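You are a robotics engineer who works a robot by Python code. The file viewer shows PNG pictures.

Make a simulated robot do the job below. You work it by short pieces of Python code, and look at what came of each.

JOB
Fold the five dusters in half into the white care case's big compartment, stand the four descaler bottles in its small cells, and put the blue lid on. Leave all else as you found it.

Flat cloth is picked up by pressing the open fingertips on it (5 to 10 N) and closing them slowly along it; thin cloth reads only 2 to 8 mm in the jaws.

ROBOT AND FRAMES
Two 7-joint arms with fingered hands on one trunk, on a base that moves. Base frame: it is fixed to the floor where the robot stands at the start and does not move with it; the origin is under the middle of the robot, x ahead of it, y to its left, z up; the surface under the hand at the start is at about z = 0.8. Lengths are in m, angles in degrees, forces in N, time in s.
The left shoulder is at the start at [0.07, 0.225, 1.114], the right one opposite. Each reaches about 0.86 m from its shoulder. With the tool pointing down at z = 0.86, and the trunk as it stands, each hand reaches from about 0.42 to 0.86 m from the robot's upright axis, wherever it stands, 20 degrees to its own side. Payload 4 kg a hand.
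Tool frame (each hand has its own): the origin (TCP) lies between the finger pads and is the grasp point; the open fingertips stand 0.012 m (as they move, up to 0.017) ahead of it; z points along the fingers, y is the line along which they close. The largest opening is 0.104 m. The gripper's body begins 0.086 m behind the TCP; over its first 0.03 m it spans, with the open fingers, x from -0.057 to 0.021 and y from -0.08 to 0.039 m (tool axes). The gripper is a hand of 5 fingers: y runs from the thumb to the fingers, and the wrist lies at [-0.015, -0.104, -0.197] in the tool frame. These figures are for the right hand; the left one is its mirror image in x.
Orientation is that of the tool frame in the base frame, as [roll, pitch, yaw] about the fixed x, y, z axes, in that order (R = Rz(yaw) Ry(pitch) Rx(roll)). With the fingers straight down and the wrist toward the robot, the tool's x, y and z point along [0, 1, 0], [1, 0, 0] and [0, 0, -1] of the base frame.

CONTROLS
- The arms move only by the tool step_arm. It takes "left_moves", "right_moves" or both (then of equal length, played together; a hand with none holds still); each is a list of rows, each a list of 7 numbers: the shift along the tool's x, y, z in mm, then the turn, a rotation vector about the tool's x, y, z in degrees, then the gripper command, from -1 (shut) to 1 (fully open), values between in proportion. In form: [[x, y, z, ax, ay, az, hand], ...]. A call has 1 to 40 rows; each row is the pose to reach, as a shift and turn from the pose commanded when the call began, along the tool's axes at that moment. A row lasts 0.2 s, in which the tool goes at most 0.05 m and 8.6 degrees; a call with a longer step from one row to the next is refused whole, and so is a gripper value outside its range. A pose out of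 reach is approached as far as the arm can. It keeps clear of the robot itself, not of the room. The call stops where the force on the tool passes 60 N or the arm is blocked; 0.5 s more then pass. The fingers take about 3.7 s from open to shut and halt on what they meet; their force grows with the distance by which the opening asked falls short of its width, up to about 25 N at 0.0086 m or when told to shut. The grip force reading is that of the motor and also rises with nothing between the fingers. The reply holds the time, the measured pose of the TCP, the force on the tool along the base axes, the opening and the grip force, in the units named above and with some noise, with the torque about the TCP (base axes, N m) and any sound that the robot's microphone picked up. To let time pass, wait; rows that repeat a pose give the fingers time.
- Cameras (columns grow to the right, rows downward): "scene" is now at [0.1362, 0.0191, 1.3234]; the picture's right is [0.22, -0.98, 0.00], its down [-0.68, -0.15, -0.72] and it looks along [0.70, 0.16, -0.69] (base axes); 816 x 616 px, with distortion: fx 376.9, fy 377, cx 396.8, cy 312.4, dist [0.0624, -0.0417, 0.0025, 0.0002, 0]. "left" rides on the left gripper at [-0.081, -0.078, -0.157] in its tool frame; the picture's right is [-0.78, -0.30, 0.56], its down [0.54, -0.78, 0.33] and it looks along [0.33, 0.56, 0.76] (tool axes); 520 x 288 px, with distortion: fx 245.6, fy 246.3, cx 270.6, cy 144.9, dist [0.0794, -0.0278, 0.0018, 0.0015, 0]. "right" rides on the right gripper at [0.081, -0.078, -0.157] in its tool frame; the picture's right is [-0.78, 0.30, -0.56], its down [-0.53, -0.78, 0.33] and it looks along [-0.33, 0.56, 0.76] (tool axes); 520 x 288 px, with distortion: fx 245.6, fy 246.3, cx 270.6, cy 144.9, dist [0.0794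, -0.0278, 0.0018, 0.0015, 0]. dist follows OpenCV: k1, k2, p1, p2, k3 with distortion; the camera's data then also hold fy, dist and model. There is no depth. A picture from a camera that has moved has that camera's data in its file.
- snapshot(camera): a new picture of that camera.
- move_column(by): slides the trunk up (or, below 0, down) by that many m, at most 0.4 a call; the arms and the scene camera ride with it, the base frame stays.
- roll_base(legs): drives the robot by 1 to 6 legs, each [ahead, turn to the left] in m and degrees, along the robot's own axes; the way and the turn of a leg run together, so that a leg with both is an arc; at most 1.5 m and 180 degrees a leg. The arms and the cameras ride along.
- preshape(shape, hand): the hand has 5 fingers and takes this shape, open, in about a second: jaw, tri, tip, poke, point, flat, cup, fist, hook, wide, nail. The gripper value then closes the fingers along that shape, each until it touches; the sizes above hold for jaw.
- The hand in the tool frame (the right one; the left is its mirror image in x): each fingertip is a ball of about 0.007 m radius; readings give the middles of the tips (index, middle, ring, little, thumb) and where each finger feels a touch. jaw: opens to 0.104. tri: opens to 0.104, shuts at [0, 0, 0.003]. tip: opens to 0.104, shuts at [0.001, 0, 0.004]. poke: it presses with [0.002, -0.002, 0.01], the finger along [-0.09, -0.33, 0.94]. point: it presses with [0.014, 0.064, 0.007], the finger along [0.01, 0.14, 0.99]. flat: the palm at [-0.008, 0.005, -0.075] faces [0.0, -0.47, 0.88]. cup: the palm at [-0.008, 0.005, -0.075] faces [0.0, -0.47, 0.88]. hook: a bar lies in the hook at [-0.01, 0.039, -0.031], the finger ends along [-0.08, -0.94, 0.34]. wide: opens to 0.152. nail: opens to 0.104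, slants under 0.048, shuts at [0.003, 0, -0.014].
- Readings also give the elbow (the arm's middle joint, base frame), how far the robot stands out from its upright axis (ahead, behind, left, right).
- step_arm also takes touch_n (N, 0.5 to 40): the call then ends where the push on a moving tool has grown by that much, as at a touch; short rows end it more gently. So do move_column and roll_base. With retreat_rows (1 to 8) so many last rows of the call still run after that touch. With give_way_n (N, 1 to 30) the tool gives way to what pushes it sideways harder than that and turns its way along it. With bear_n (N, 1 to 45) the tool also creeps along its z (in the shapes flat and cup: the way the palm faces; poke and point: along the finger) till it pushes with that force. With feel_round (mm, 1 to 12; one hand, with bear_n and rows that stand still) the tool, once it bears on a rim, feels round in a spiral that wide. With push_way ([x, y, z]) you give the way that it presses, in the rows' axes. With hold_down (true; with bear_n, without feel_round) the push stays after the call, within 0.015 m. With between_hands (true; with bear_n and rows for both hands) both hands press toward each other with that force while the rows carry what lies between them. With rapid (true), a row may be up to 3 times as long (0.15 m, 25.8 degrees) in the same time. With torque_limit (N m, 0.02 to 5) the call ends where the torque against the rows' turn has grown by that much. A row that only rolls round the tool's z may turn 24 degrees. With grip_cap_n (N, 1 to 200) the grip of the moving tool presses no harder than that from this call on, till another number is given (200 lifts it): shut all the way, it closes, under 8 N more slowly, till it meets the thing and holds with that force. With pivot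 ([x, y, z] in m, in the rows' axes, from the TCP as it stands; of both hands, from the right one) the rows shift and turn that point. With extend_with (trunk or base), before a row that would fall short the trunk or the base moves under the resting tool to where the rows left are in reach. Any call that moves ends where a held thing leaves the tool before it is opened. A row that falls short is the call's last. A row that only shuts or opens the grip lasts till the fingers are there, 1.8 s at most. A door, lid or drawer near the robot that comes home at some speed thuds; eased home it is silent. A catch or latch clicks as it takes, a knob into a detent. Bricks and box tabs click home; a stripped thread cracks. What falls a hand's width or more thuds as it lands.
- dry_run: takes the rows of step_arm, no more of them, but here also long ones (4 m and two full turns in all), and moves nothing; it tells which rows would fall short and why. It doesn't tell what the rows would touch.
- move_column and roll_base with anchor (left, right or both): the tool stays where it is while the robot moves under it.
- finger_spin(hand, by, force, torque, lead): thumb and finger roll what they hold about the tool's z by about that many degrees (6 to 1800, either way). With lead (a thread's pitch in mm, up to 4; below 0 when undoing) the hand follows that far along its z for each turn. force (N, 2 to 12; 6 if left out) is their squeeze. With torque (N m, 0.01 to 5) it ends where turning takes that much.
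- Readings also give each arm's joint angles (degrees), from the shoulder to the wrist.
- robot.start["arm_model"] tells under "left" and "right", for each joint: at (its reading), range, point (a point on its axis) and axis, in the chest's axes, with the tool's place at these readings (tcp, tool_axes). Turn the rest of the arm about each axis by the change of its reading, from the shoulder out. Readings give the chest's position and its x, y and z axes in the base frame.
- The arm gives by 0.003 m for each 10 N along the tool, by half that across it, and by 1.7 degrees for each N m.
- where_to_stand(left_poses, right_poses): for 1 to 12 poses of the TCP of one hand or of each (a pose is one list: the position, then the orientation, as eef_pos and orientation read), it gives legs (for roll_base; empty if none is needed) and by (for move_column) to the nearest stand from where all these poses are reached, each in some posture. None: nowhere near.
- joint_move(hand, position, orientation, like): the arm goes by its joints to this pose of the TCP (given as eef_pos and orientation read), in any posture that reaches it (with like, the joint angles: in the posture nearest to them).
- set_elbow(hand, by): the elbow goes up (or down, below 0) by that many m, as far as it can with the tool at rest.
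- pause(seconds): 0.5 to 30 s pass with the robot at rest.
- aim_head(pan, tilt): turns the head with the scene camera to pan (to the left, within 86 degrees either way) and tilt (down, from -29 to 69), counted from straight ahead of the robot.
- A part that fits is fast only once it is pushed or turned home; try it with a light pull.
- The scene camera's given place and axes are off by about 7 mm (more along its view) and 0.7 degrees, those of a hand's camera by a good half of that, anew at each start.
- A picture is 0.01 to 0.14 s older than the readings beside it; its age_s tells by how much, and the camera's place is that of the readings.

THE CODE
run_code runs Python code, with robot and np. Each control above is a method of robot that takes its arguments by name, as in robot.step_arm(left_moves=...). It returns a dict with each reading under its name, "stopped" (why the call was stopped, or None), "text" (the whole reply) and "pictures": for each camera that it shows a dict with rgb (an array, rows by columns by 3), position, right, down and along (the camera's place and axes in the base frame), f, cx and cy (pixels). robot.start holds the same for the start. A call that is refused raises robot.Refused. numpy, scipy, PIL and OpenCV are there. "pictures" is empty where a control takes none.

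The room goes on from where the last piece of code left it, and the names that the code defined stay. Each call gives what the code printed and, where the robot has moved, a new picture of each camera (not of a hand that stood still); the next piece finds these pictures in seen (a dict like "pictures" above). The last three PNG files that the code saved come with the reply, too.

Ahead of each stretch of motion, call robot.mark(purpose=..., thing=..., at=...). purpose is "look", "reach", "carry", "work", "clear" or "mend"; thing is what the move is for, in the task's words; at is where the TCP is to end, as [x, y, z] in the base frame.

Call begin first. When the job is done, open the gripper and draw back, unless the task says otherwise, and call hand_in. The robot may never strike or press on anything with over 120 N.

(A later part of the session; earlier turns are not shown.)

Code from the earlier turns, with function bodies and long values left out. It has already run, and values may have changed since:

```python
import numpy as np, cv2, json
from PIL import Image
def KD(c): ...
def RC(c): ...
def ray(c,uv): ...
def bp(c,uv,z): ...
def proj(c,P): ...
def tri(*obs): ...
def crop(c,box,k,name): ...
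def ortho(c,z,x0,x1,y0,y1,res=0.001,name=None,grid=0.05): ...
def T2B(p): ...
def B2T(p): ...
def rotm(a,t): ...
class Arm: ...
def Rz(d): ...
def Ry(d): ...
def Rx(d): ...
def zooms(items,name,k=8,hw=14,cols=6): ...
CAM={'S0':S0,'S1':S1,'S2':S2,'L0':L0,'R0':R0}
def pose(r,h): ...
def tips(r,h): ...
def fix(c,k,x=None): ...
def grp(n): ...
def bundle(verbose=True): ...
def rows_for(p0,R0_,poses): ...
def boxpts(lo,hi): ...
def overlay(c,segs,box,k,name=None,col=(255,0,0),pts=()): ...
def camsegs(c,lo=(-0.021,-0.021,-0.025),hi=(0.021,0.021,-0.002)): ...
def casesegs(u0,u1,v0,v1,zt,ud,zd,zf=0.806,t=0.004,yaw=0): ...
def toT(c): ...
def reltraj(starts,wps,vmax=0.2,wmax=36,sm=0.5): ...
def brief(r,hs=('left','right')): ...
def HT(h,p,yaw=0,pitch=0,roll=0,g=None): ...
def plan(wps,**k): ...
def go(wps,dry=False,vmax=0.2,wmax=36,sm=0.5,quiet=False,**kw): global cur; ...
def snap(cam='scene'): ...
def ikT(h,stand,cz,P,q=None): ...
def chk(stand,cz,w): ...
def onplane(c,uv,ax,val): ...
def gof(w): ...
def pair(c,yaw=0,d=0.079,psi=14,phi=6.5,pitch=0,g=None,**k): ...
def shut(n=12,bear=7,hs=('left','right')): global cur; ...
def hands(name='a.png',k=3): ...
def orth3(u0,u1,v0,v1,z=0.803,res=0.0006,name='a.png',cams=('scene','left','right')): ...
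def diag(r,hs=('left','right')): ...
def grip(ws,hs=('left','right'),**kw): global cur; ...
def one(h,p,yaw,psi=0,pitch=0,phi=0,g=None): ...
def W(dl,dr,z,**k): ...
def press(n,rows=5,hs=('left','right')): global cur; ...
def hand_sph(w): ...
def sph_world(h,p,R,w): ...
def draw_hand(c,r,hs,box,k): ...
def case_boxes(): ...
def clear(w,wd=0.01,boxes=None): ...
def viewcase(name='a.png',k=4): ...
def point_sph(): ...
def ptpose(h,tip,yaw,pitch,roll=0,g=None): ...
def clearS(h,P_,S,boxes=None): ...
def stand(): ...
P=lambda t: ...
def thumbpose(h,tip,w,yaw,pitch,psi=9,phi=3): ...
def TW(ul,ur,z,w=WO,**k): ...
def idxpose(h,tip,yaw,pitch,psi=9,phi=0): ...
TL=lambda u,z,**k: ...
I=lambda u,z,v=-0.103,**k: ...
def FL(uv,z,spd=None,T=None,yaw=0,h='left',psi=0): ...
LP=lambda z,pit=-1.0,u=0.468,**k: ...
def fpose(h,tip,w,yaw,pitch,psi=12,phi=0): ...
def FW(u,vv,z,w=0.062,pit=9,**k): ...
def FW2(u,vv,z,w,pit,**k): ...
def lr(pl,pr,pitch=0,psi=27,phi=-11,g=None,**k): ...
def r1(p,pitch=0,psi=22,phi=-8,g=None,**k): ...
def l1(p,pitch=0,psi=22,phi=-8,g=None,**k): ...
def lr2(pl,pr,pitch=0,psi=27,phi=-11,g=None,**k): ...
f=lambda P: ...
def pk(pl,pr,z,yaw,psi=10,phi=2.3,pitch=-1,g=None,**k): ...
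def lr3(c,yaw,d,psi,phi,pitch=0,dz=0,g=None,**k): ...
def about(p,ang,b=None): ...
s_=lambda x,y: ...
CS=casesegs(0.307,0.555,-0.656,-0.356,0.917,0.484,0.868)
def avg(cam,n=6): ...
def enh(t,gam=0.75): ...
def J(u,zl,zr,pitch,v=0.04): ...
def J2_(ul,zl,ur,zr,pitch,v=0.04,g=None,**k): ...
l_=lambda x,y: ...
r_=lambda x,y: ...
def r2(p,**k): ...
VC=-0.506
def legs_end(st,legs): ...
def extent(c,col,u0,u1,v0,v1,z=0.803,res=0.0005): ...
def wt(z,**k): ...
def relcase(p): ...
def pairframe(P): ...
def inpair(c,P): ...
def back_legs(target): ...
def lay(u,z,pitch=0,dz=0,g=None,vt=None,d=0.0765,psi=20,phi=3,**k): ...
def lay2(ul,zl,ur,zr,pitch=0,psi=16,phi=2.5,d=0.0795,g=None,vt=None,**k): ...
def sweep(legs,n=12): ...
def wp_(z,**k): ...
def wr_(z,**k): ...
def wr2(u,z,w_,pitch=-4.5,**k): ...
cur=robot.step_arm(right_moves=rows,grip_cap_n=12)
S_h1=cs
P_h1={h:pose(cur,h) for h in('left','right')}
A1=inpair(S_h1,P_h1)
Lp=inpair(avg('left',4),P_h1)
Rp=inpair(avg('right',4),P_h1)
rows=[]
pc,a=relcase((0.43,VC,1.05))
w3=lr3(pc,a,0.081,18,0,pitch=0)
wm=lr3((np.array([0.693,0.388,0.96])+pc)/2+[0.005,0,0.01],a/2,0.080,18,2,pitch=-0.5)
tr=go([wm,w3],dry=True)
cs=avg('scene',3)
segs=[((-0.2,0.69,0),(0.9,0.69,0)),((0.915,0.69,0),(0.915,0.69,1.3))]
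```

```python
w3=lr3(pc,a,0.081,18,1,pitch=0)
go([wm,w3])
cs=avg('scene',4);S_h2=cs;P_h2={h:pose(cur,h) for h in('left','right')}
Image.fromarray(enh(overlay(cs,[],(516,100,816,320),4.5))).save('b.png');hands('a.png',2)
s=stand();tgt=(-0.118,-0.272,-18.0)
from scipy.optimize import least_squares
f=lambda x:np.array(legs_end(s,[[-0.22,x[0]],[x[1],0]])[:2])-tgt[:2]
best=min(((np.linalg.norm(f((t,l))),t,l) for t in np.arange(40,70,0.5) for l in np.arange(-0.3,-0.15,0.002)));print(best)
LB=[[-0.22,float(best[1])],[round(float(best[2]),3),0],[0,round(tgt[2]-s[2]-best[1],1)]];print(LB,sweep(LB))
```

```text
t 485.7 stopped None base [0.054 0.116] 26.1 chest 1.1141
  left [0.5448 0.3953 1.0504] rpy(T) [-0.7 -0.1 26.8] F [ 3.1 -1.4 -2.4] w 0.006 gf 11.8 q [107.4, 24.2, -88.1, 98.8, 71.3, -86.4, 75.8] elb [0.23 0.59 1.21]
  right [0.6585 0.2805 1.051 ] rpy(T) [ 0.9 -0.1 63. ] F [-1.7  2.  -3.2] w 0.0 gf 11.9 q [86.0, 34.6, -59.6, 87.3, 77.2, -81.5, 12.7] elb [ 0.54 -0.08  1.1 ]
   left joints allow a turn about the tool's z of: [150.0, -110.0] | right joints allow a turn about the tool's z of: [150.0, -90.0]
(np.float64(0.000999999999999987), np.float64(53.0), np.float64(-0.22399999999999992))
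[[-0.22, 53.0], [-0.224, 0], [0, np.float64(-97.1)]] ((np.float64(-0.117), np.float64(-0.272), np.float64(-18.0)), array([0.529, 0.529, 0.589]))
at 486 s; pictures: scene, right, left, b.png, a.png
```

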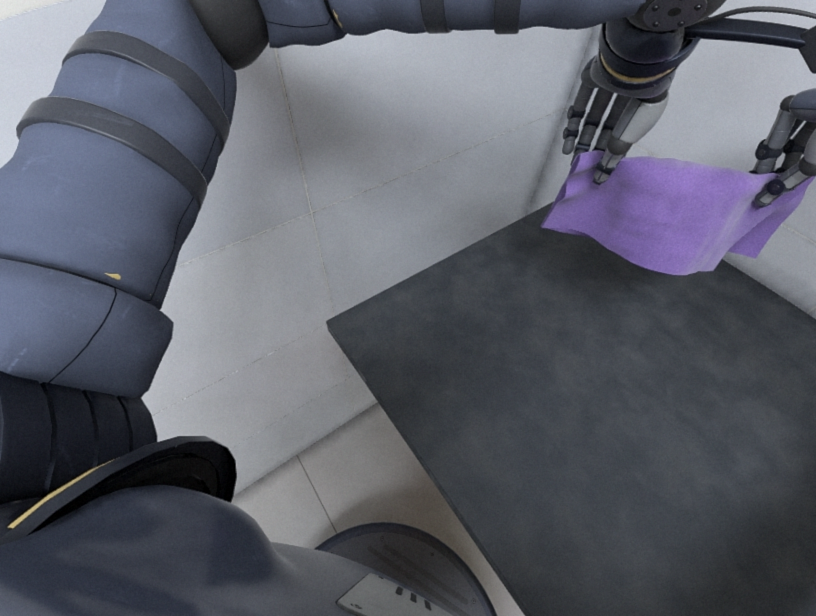

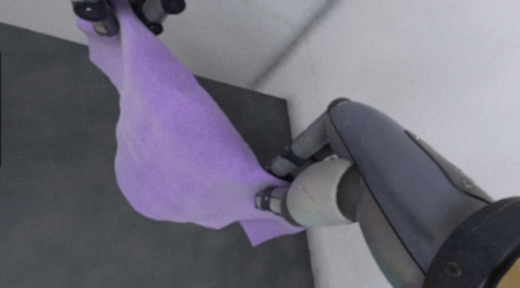

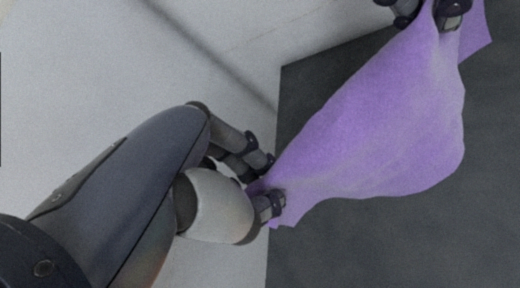

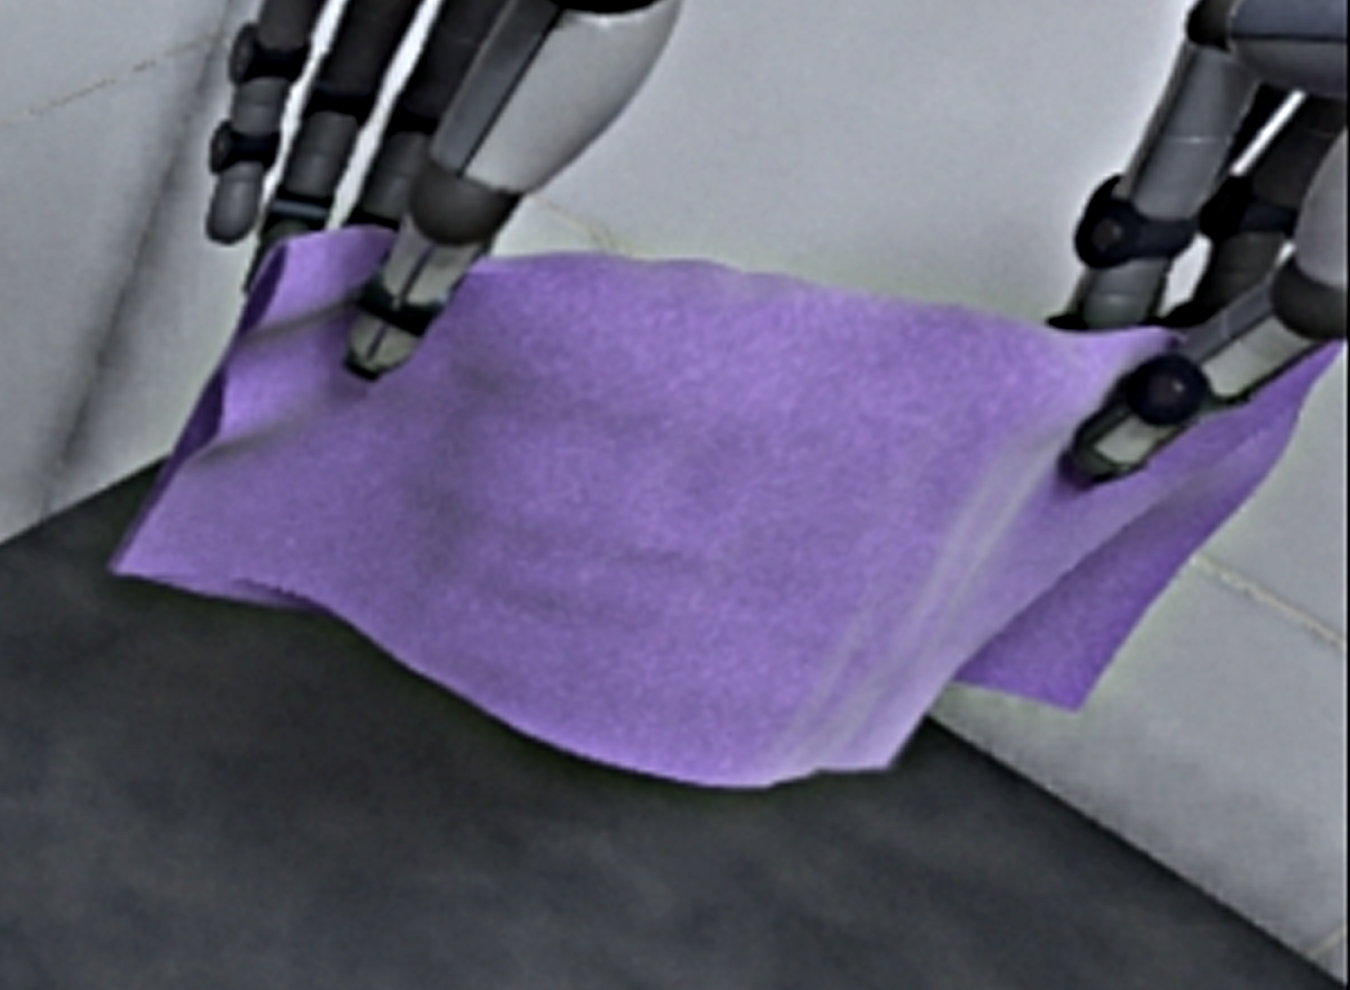

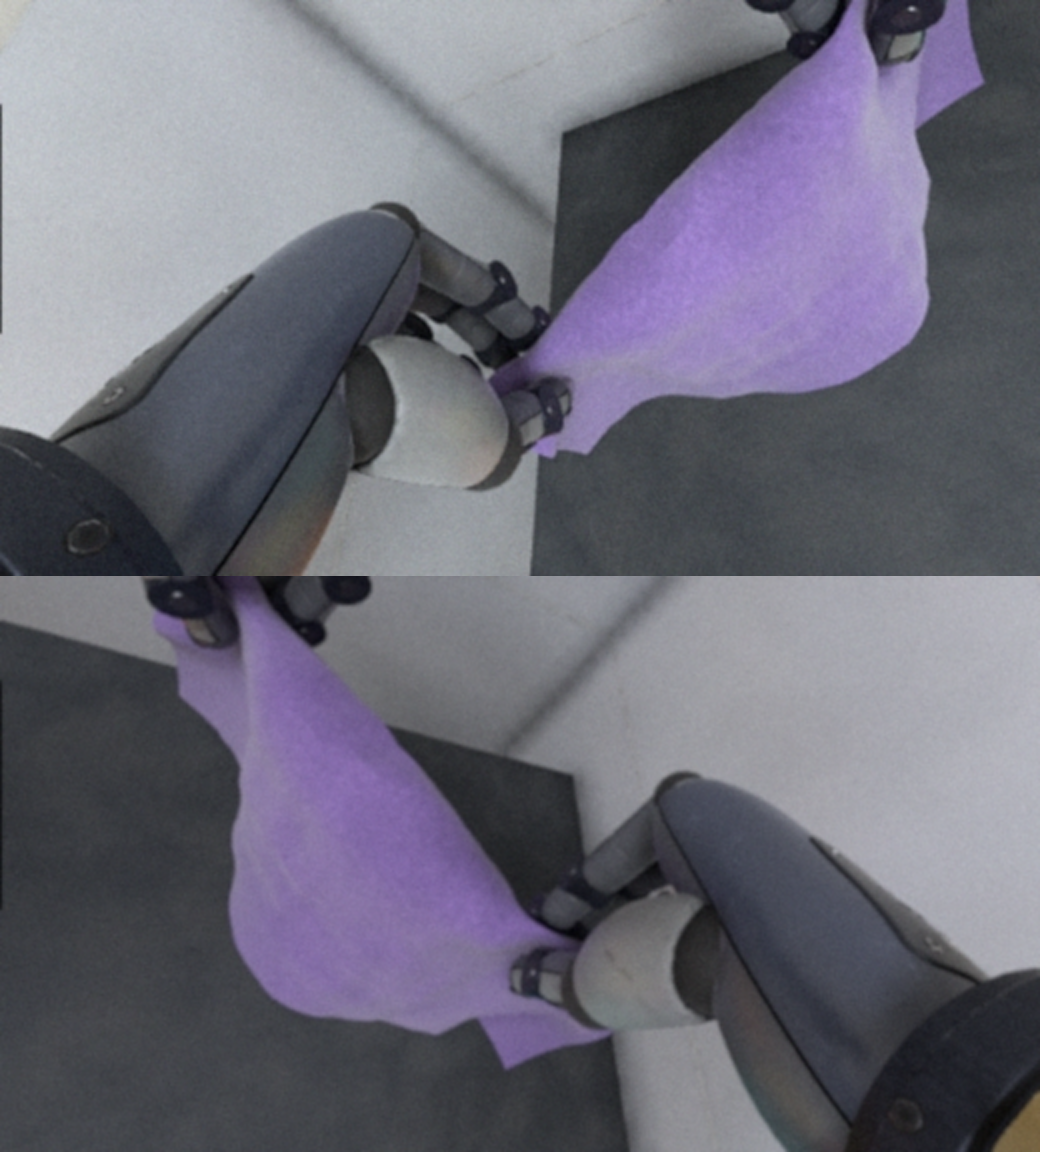

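```python
A2=inpair(S_h2,P_h2);Lp=inpair(avg('left',4),P_h2);Rp=inpair(avg('right',4),P_h2)
print('NR',tri((A2,(713.5,270.4)),(Rp,(218.5,229)),(Lp,(465,90))))
print('FR',tri((A2,(755.5,257.6)),(Rp,(253,246)),(Lp,(492,41))))
print('NL',tri((A2,(541.5,227)),(Rp,(89.5,59)),(Lp,(293,227))))
rows=[]
for z in (-0.09,-0.105):
    o=[]
    for c in(A2,Lp,Rp):
        ortho(c,z,-0.09,0.06,-0.16,0.16,0.0006,'b.png',grid=0.02);o.append(np.array(Image.open('b.png')))
    rows.append(np.hstack(o))
Image.fromarray(np.vstack(rows)).save('b.png')
cur=robot.roll_base(legs=[[float(x) for x in l] for l in LB]);brief(cur)
overlay(snap(),CS,(470,90,816,430),3,'a.png');
```

```text
NR (array([-0.012 , -0.097 , -0.1081]), [0.001, 0.0005, 0.0006])
FR (array([-0.0066, -0.1311, -0.0834]), [0.0006, 0.0005, 0.0])
NL (array([ 0.0102,  0.1158, -0.094 ]), [0.0004, 0.0015, 0.0018])
t 494.3 stopped None base [-0.11 -0.27] -17.1 chest 1.1141
  left [ 0.4407 -0.4041  1.0501] rpy(T) [ -0.8   0.1 -16.8] F [ 0.7 -3.  -0.4] w 0.006 gf 11.8 q [107.2, 24.2, -87.9, 98.6, 71.5, -86.4, 75.2] elb [ 0.34 -0.05  1.21]
  right [ 0.445  -0.5659  1.0498] rpy(T) [ 1.1 -0.1 19.3] F [-0.4  0.8 -0.5] w 0.0 gf 11.9 q [85.8, 34.6, -59.6, 87.2, 77.0, -81.4, 13.0] elb [ 0.11 -0.75  1.1 ]
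at 495 s; pictures: scene, right, left, b.png, a.png
```

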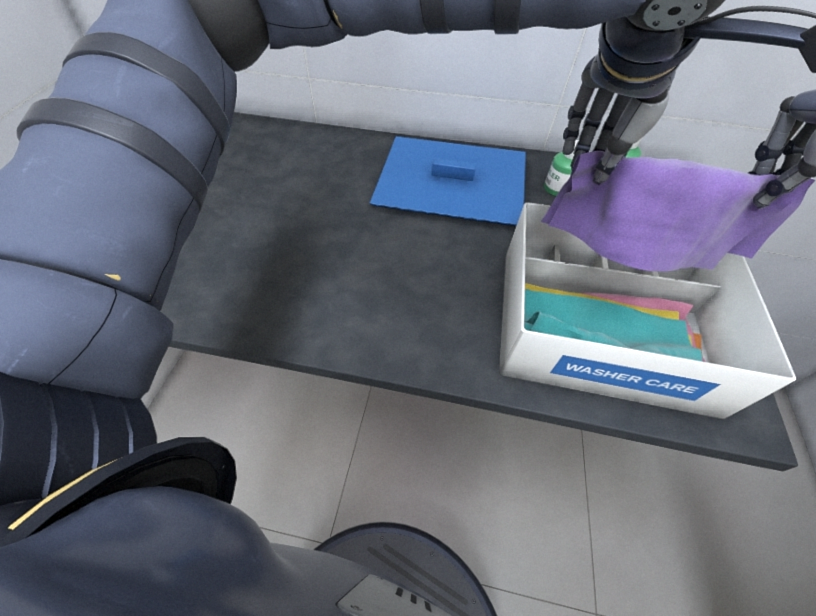

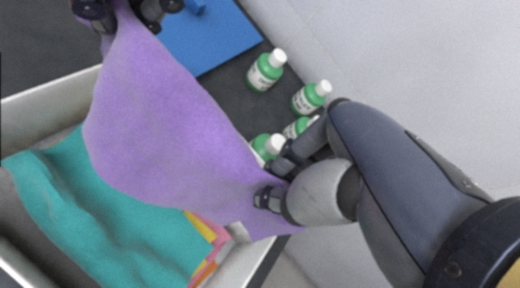

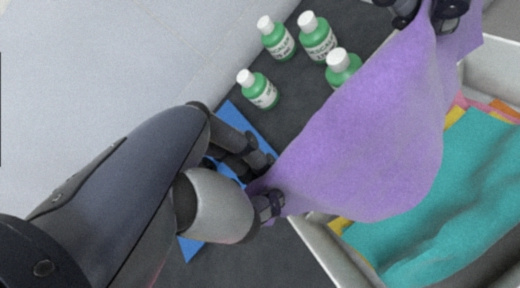

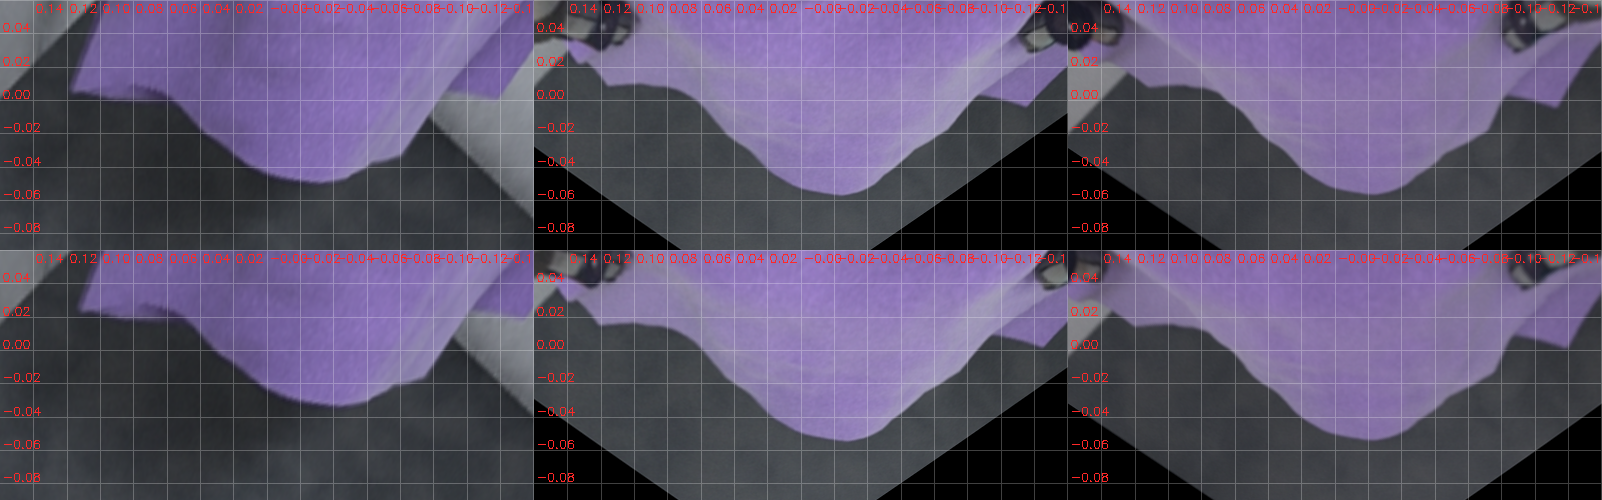

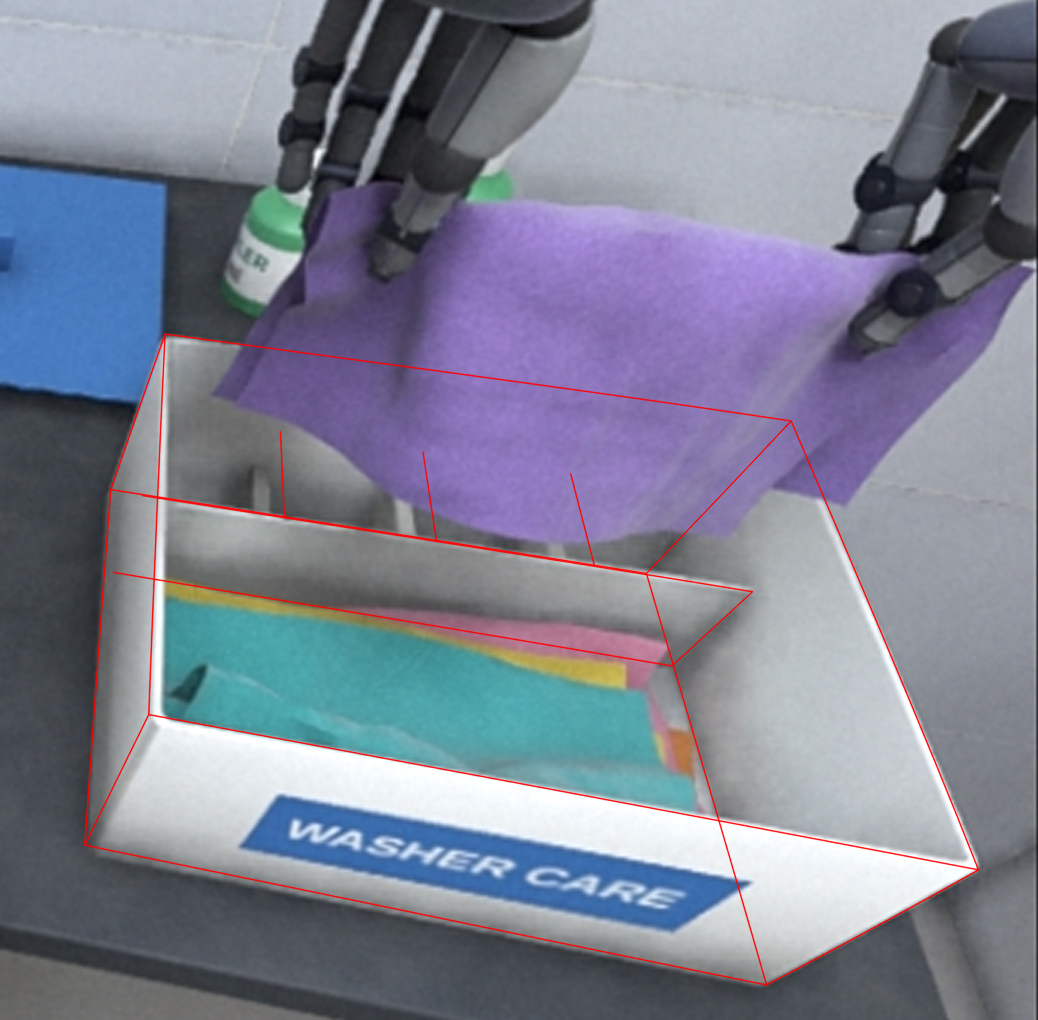

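```python
cs=avg('scene',4)
def o2uv(c,u,v,z): return proj(c,np.array([u,v,z]))
L2,R2=CAM['Lt2'],CAM['Rt2']
print('left apex',tri((cs,(538.7,311.7)),(R2,o2uv(R2,0.384,-0.373,0.835))))
print('teal far-left corner',tri((L2,o2uv(L2,0.4415,-0.373,0.835)),(R2,o2uv(R2,0.441,-0.375,0.835))))
print('teal far-right corner',tri((L2,o2uv(L2,0.4455,-0.617,0.835)),(R2,o2uv(R2,0.444,-0.620,0.835))))
# dense stereo on the high-passed texture
def hp(c,z):
    im=ortho(c,z,0.32,0.47,-0.64,-0.37,0.001).astype(np.float32).mean(2);return cv2.GaussianBlur(im,(0,0),1.5)-cv2.GaussianBlur(im,(0,0),9)
zs=np.arange(0.815,0.885,0.003);sc=[]
for z in zs:
    a_,b_=hp(L2,z),hp(R2,z);B_=lambda x:cv2.GaussianBlur(x,(0,0),14)
    sc.append(B_(a_*b_)/np.sqrt(B_(a_*a_)*B_(b_*b_)+1e-6))
sc=np.array(sc);Z=zs[sc.argmax(0)]
for u in (0.44,0.41,0.385,0.37,0.355,0.345):
    print(u,[ '%.3f(%.1f)'%(Z[int((0.47-u)*1000),int((-0.37-v)*1000)],sc.max(0)[int((0.47-u)*1000),int((-0.37-v)*1000)]) for v in (-0.40,-0.43,-0.47,-0.51,-0.55,-0.58,-0.61)])
VP=VC+0.005
def lay3(ul,zl,ur,zr,pitch=0,psi=18,phi=1.5,d=0.08,g=None,**k): return lay2(ul,zl,ur,zr,pitch=pitch,psi=psi,phi=phi,d=d,g=g,vt=VP,**k)
for w in (lay3(0.36,0.96,0.37,0.95),lay3(0.355,0.945,0.367,0.925),lay3(0.39,0.92,0.395,0.905,pitch=4),lay3(0.428,0.885,0.43,0.872,pitch=8),lay3(0.44,0.89,0.44,0.885,pitch=0)):
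    print(clear(w,0.012),clear(w,0.028)['div']);chk(stand(),1.116,w)
```

```text
left apex (array([ 0.3764, -0.3925,  0.8702]), [0.0007, 0.0007])
teal far-left corner (array([ 0.4446, -0.3701,  0.8259]), [0.0002, 0.0002])
teal far-right corner (array([ 0.4504, -0.6233,  0.8203]), [0.0007, 0.0007])
0.44 ['0.815(0.9)', '0.815(0.9)', '0.815(0.9)', '0.815(1.0)', '0.815(0.9)', '0.815(0.9)', '0.815(0.9)']
0.41 ['0.815(0.9)', '0.815(1.0)', '0.815(0.9)', '0.815(0.9)', '0.821(0.9)', '0.818(1.0)', '0.815(0.9)']
0.385 ['0.815(0.8)', '0.827(0.9)', '0.848(1.0)', '0.821(1.0)', '0.836(1.0)', '0.815(0.7)', '0.818(0.5)']
0.37 ['0.815(0.5)', '0.815(0.8)', '0.851(1.0)', '0.836(1.0)', '0.836(0.8)', '0.815(0.4)', '0.857(0.2)']
0.355 ['0.815(0.3)', '0.815(0.5)', '0.848(0.9)', '0.845(1.0)', '0.818(0.7)', '0.815(0.4)', '0.872(0.0)']
0.345 ['0.815(0.2)', '0.815(0.3)', '0.818(0.9)', '0.848(1.0)', '0.839(0.7)', '0.815(0.4)', '0.884(-0.0)']
{'near': 44, 'far': 137, 'R': 43, 'L': 46, 'div': 111, 'floor': 134, 'hands': 19} 107
(np.float64(-0.11027455959906153), np.float64(-0.26964549227686535), -17.1) 1.116  l e0.000 a0.0 q[106  21 -99 114  65 -82  96] elb[ 0.34 -0.07  1.2 ] r e0.000 a0.0 q[ 71  49 -60 108  72 -73  20] elb[ 0.03 -0.8   1.05]
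{'near': 24, 'far': 130, 'R': 27, 'L': 33, 'div': 94, 'floor': 109, 'hands': 20} 91
(np.float64(-0.11027455959906153), np.float64(-0.26964549227686535), -17.1) 1.116  l e0.000 a0.0 q[104  20 -99 114  63 -82  98] elb[ 0.35 -0.07  1.19] r e0.000 a0.0 q[ 66  49 -57 109  68 -72  19] elb[ 0.03 -0.79  1.03]
{'near': 44, 'far': 93, 'R': 24, 'L': 15, 'div': 58, 'floor': 88, 'hands': 20} 54
(np.float64(-0.11027455959906153), np.float64(-0.26964549227686535), -17.1) 1.116  l e0.000 a0.0 q[ 95  23 -95 107  61 -81  88] elb[ 0.35 -0.06  1.14] r e0.000 a0.0 q[ 68  43 -61 100  70 -73  16] elb[ 0.05 -0.78  1.03]
{'near': 77, 'far': 53, 'R': 24, 'L': 14, 'div': 8, 'floor': 54, 'hands': 20} 3
(np.float64(-0.11027455959906153), np.float64(-0.26964549227686535), -17.1) 1.116  l e0.000 a0.0 q[ 86  23 -88  98  58 -79  78] elb[ 0.35 -0.06  1.09] r e0.000 a0.0 q[ 68  36 -63  87  70 -73  11] elb[ 0.09 -0.75  1.02]
{'near': 82, 'far': 49, 'R': 24, 'L': 14, 'div': 17, 'floor': 69, 'hands': 18} 12
(np.float64(-0.11027455959906153), np.float64(-0.26964549227686535), -17.1) 1.116  l e0.000 a0.0 q[ 85  23 -89 101  49 -81  80] elb[ 0.35 -0.06  1.09] r e0.000 a0.0 q[ 63  37 -56  92  63 -70  11] elb[ 0.07 -0.76  1.  ]
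at 495 s; pictures: none, as the robot has not moved
```

```python
VP=VC-0.002
WA=[lay3(0.40,1.025,0.405,1.02,d=0.08),lay3(0.374,0.985,0.384,0.968,d=0.0795,v=0.08),lay3(0.361,0.958,0.374,0.932,d=0.079,v=0.05),lay3(0.361,0.948,0.374,0.917,d=0.0785,v=0.04)]
WB=[lay3(0.385,0.93,0.395,0.903,d=0.0785,pitch=2,v=0.05),lay3(0.41,0.902,0.413,0.884,d=0.079,pitch=3,psi=17,phi=2,v=0.05),lay3(0.428,0.876,0.428,0.866,d=0.0795,pitch=3,psi=16,phi=2.5,v=0.05)]
for w in WA+WB: print(clear(w,0.012),clear(w,0.028)['div'])
robot.mark(purpose='carry',thing='purple duster',at=list(T2B([0.428,VP,0.871])))
go(WA)
viewcase('a.png');hands('b.png',2)
```

```text
{'near': 119, 'far': 149, 'R': 101, 'L': 108, 'div': 152, 'floor': 204, 'hands': 18} 149
{'near': 67, 'far': 134, 'R': 55, 'L': 72, 'div': 117, 'floor': 152, 'hands': 19} 112
{'near': 34, 'far': 126, 'R': 26, 'L': 48, 'div': 94, 'floor': 116, 'hands': 20} 91
{'near': 26, 'far': 120, 'R': 19, 'L': 41, 'div': 84, 'floor': 101, 'hands': 21} 80
{'near': 43, 'far': 95, 'R': 19, 'L': 28, 'div': 58, 'floor': 86, 'hands': 19} 54
{'near': 58, 'far': 74, 'R': 18, 'L': 22, 'div': 31, 'floor': 67, 'hands': 17} 27
{'near': 71, 'far': 59, 'R': 15, 'L': 21, 'div': 9, 'floor': 49, 'hands': 16} 4
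t 497.6 stopped None base [-0.11 -0.27] -17.0 chest 1.1143
  left [ 0.3608 -0.4297  0.948 ] rpy(T) [ -1.4   0.  -18.1] F [ 0.5 -3.  -0.4] w 0.0036 gf 12.2 q [99.3, 19.4, -94.0, 112.3, 60.7, -86.3, 94.3] elb [ 0.35 -0.08  1.16]
  right [ 0.3741 -0.5864  0.9169] rpy(T) [ 1.5 -0.1 18.4] F [-0.6  0.9  1.9] w 0.0 gf 12.1 q [67.2, 49.8, -60.6, 107.7, 69.6, -69.3, 18.3] elb [ 0.03 -0.8   1.04]
   left joints allow a turn about the tool's z of: [230.0, -120.0] | right joints allow a turn about the tool's z of: [160.0, -170.0]
at 498 s; pictures: scene, right, left, a.png, b.png
```

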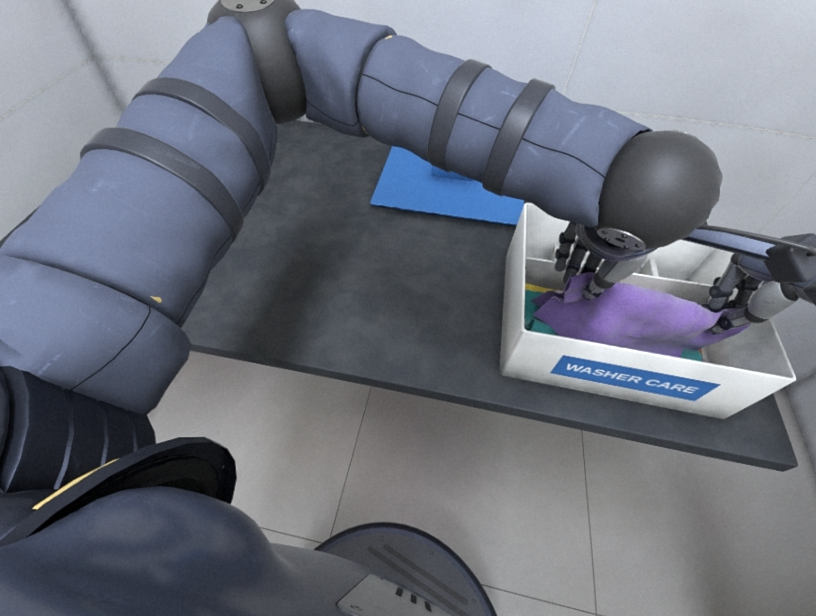

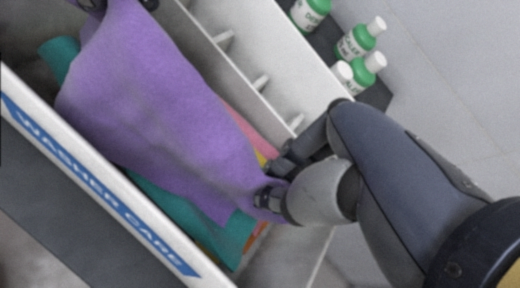

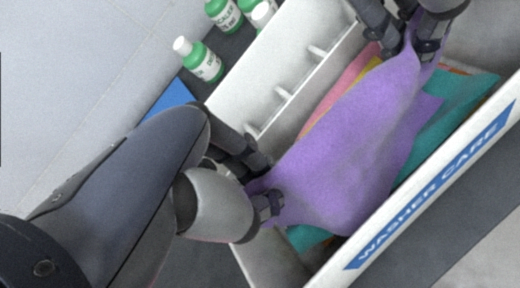

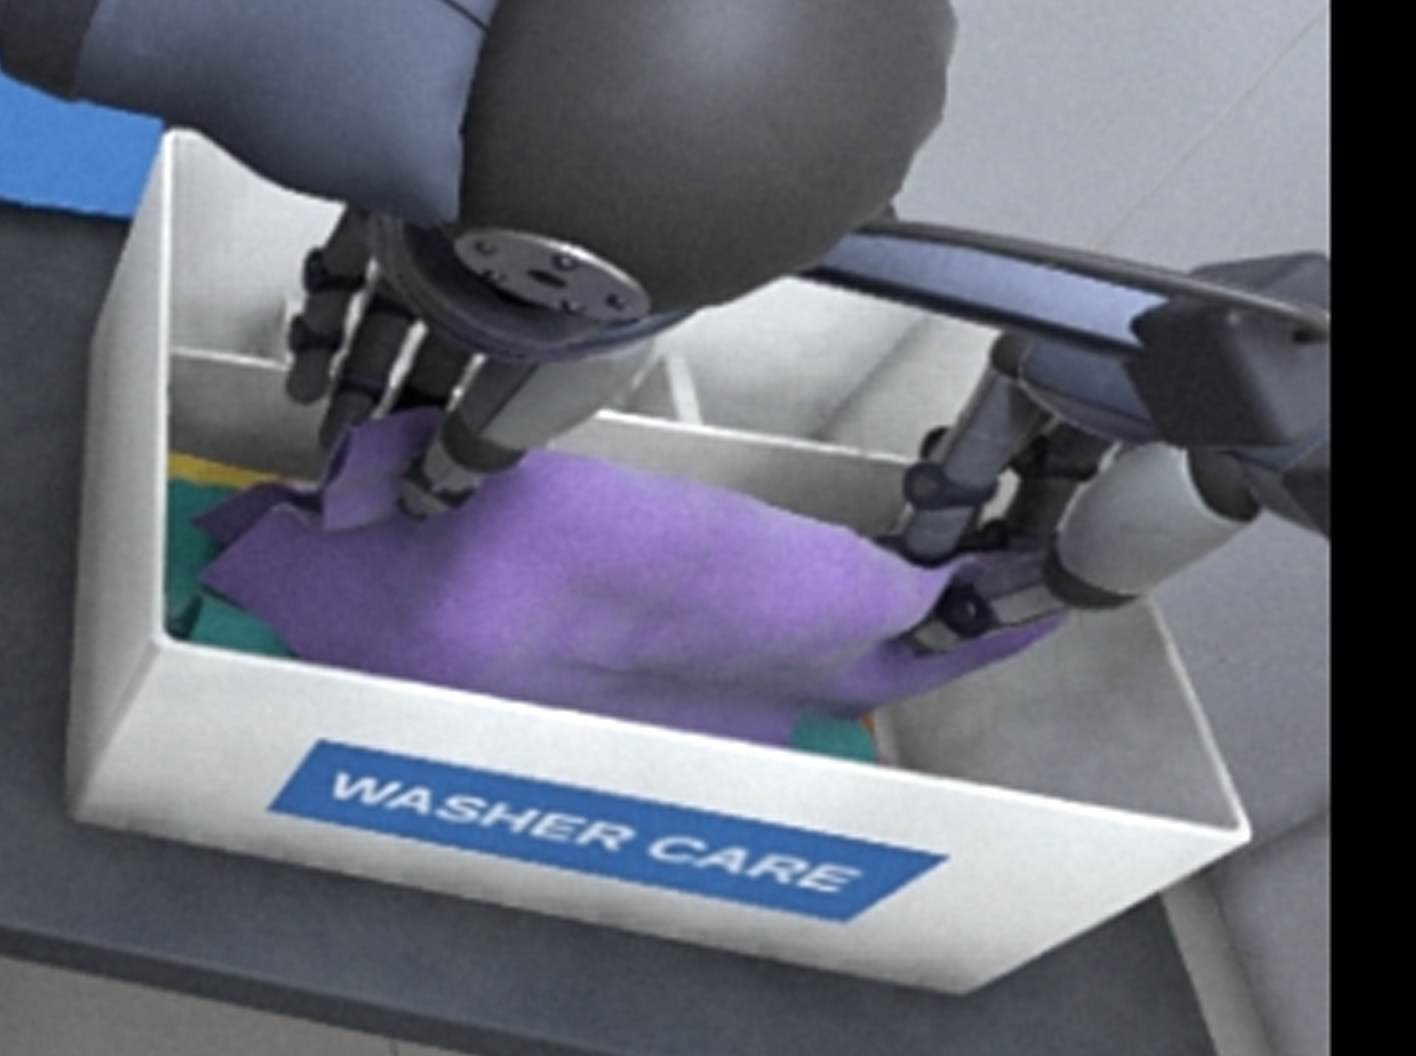

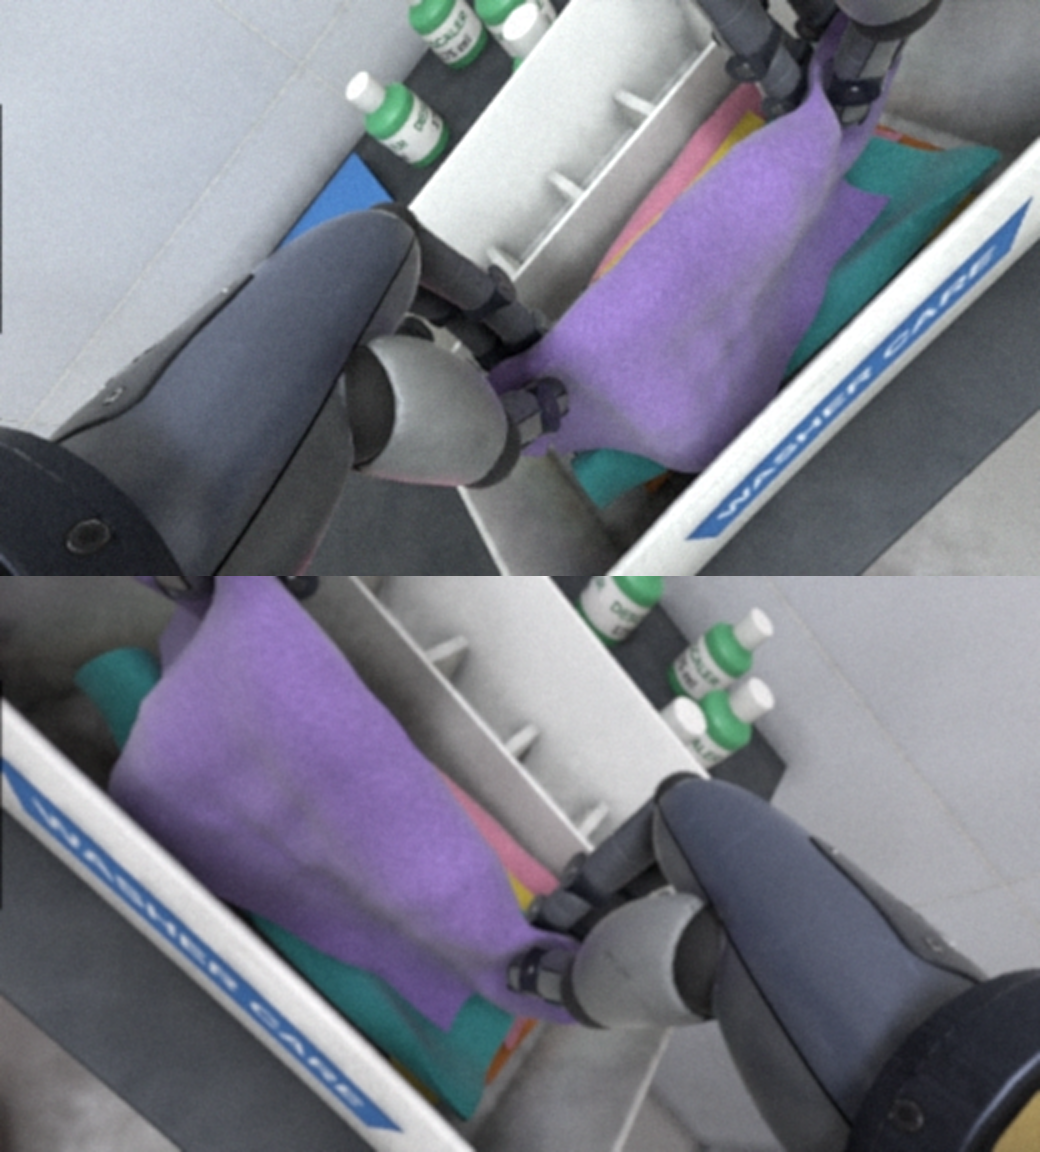

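```python
cl=avg('left',5);cr=avg('right',5);cs=avg('scene',5)
Image.fromarray(np.vstack([enh(overlay(cs,[],(520,260,640,350),8)),enh(overlay(cs,[],(650,280,770,370),8))])).save('a.png')
Image.fromarray(np.vstack([np.hstack([enh(overlay(cl,[],(250,180,340,260),8)),enh(overlay(cl,[],(385,20,475,100),8))]),np.hstack([enh(overlay(cr,[],(40,0,130,80),8)),enh(overlay(cr,[],(210,170,300,250),8))])])).save('b.png')
print('NR',tri((cl,(444,99)),(cr,(223,226))))
print('NL',tri((cl,(287,232)),(cs,(533.5,315))))
```

```text
NR (array([ 0.3588, -0.5975,  0.8316]), [0.0004, 0.0004])
NL (array([ 0.3686, -0.3877,  0.8659]), [0.0028, 0.0028])
at 498 s; pictures: a.png, b.png
```

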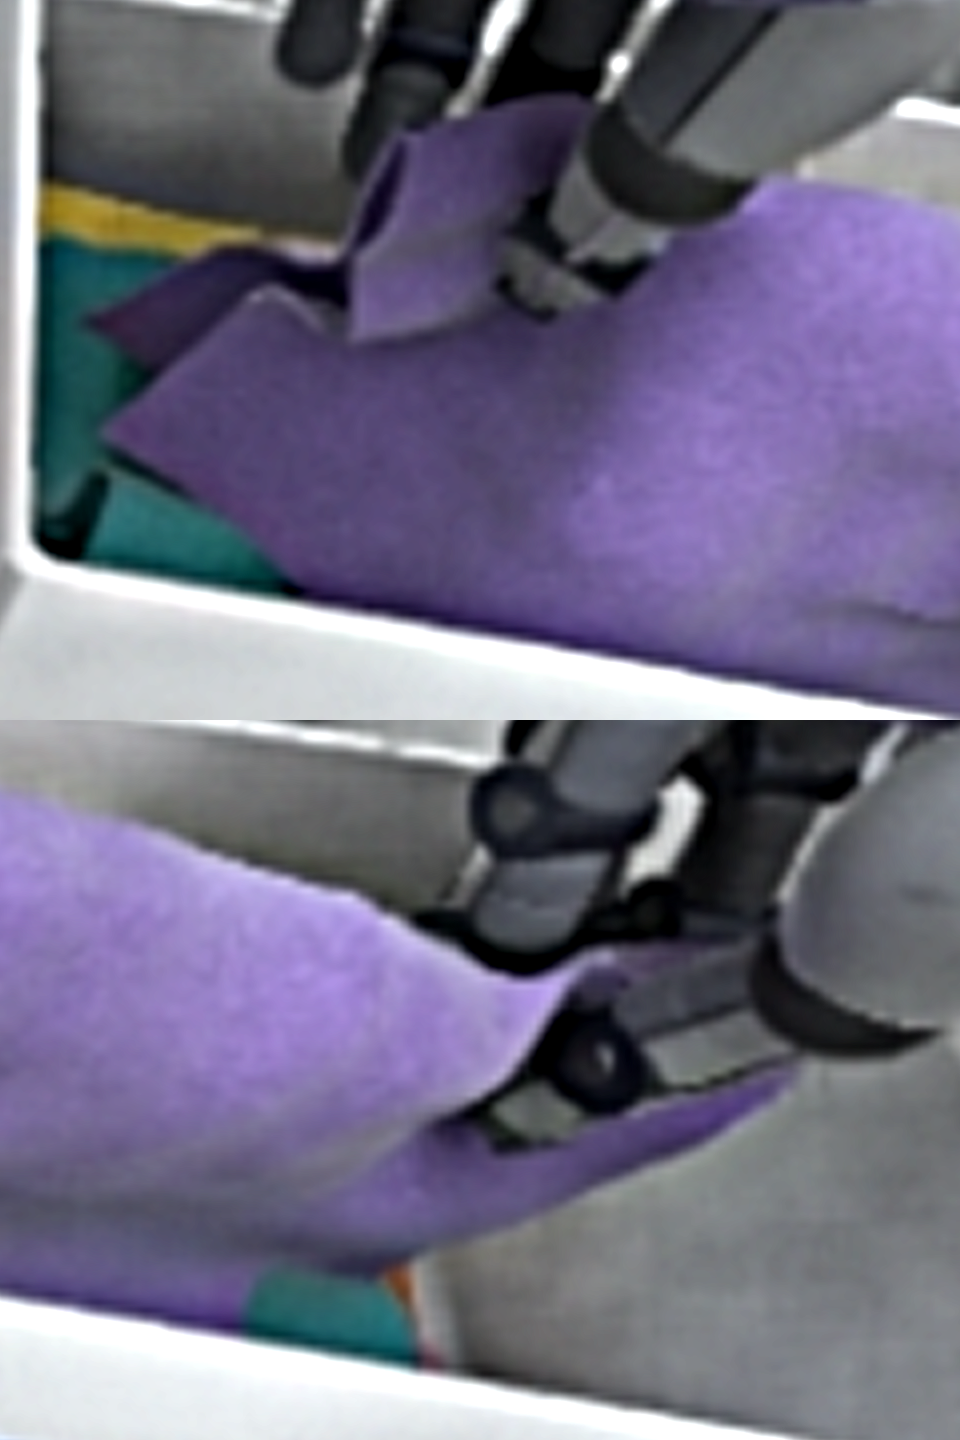

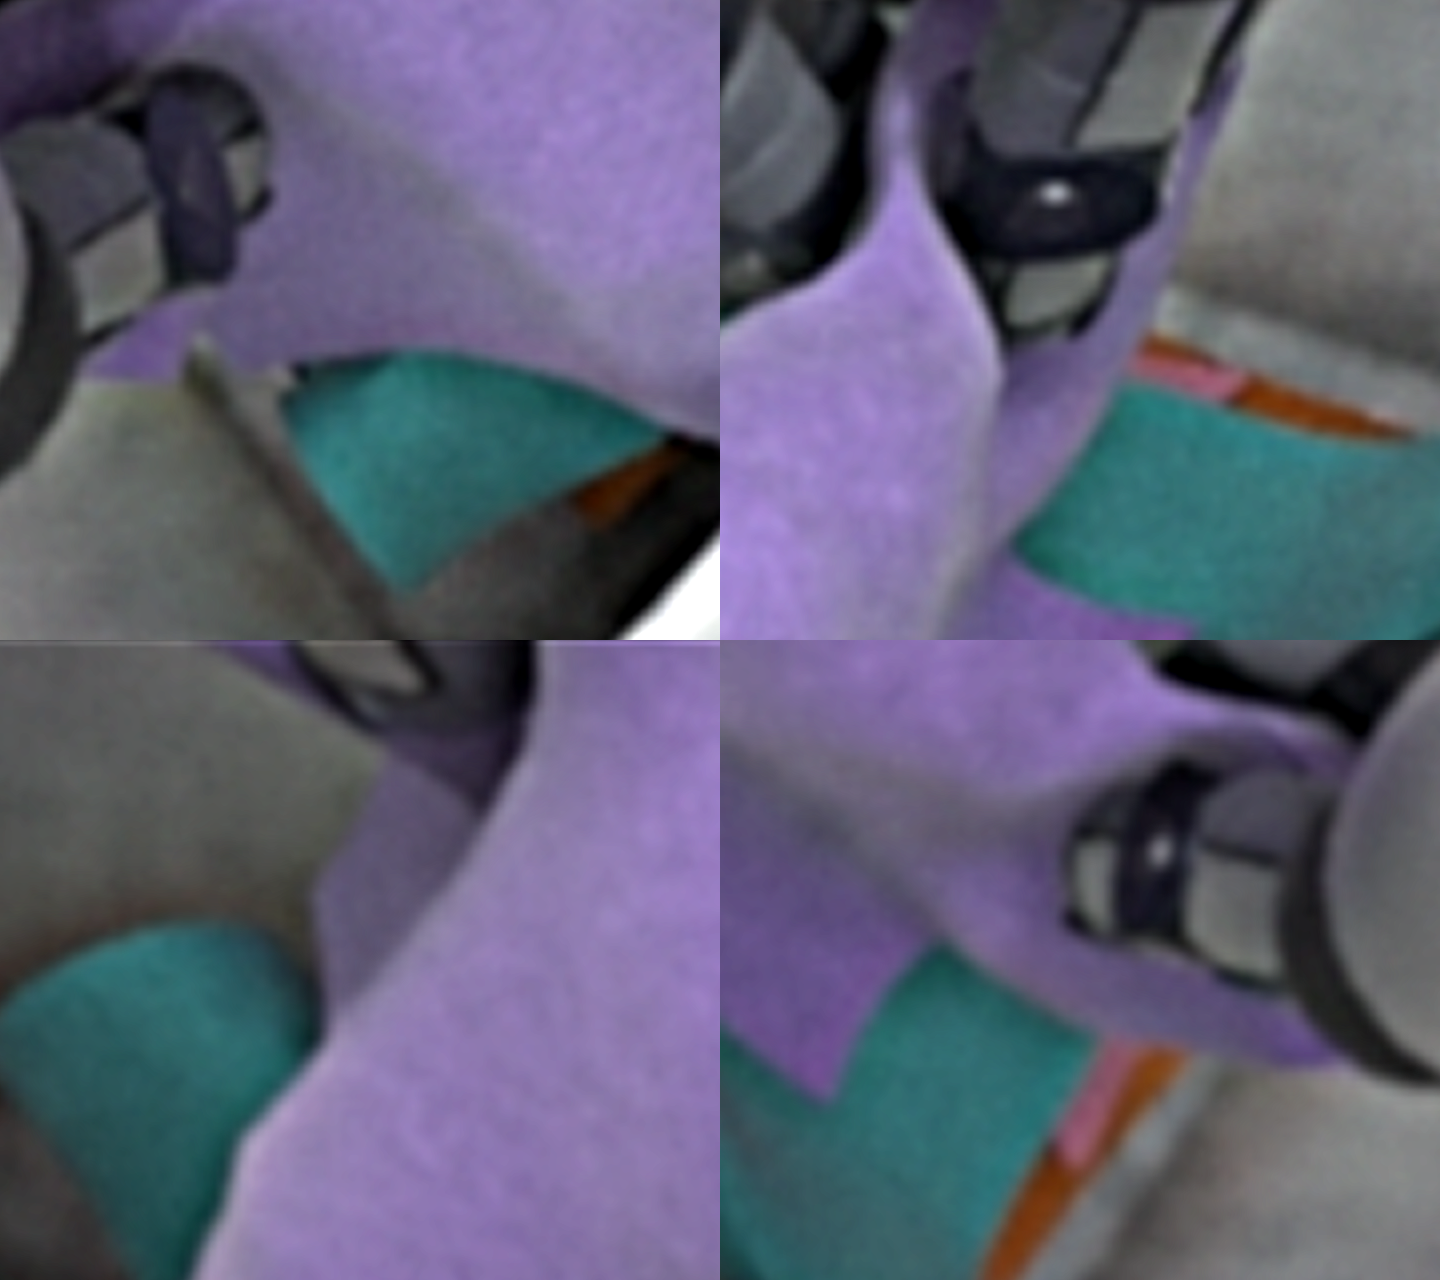

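```python
VP=VC+0.004
WM=[lay3(0.37,0.975,0.382,0.96,d=0.0795,pitch=-2,v=0.07),lay3(0.405,0.975,0.42,0.965,d=0.0795,pitch=-7,v=0.1),lay3(0.436,0.945,0.455,0.942,d=0.0795,pitch=-12,v=0.07)]
for w in WM: print(clear(w,0.012))
robot.mark(purpose='mend',thing='purple duster',at=list(T2B([0.445,VP,0.944])))
go(WM)
viewcase('a.png');hands('b.png',2)
cl=avg('left',4);cr=avg('right',4);cs=avg('scene',4)
rows=[]
for z in (0.83,0.845,0.86):
    o=[]
    for c in(cs,cl,cr):
        ortho(c,z,0.38,0.51,-0.66,-0.36,0.0006,'c.png',grid=0.025);o.append(np.array(Image.open('c.png')))
    rows.append(np.vstack(o))
Image.fromarray(np.hstack(rows)).save('c.png')
```

```text
{'near': 59, 'far': 133, 'R': 52, 'L': 62, 'div': 112, 'floor': 144, 'hands': 18}
{'near': 83, 'far': 106, 'R': 58, 'L': 63, 'div': 97, 'floor': 147, 'hands': 18}
{'near': 89, 'far': 67, 'R': 41, 'L': 39, 'div': 66, 'floor': 123, 'hands': 20}
t 500.3 stopped None base [-0.11 -0.27] -17.0 chest 1.1134
  left [ 0.4362 -0.4224  0.9452] rpy(T) [  2.2 -11.1 -18.2] F [-1.6 -2.3 -0.6] w 0.0036 gf 11.9 q [99.2, 21.5, -99.2, 108.2, 47.7, -82.1, 91.0] elb [ 0.35 -0.07  1.16]
  right [ 0.4548 -0.5817  0.942 ] rpy(T) [ -2.1 -11.   18.1] F [-1.8  0.1 -0.5] w 0.0 gf 11.8 q [69.2, 42.7, -60.6, 98.3, 62.2, -60.5, 15.9] elb [ 0.06 -0.78  1.03]
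   left joints allow a turn about the tool's z of: [220.0, -120.0] | right joints allow a turn about the tool's z of: [170.0, -160.0]
at 500 s; pictures: scene, right, left, a.png, b.png, c.png
```

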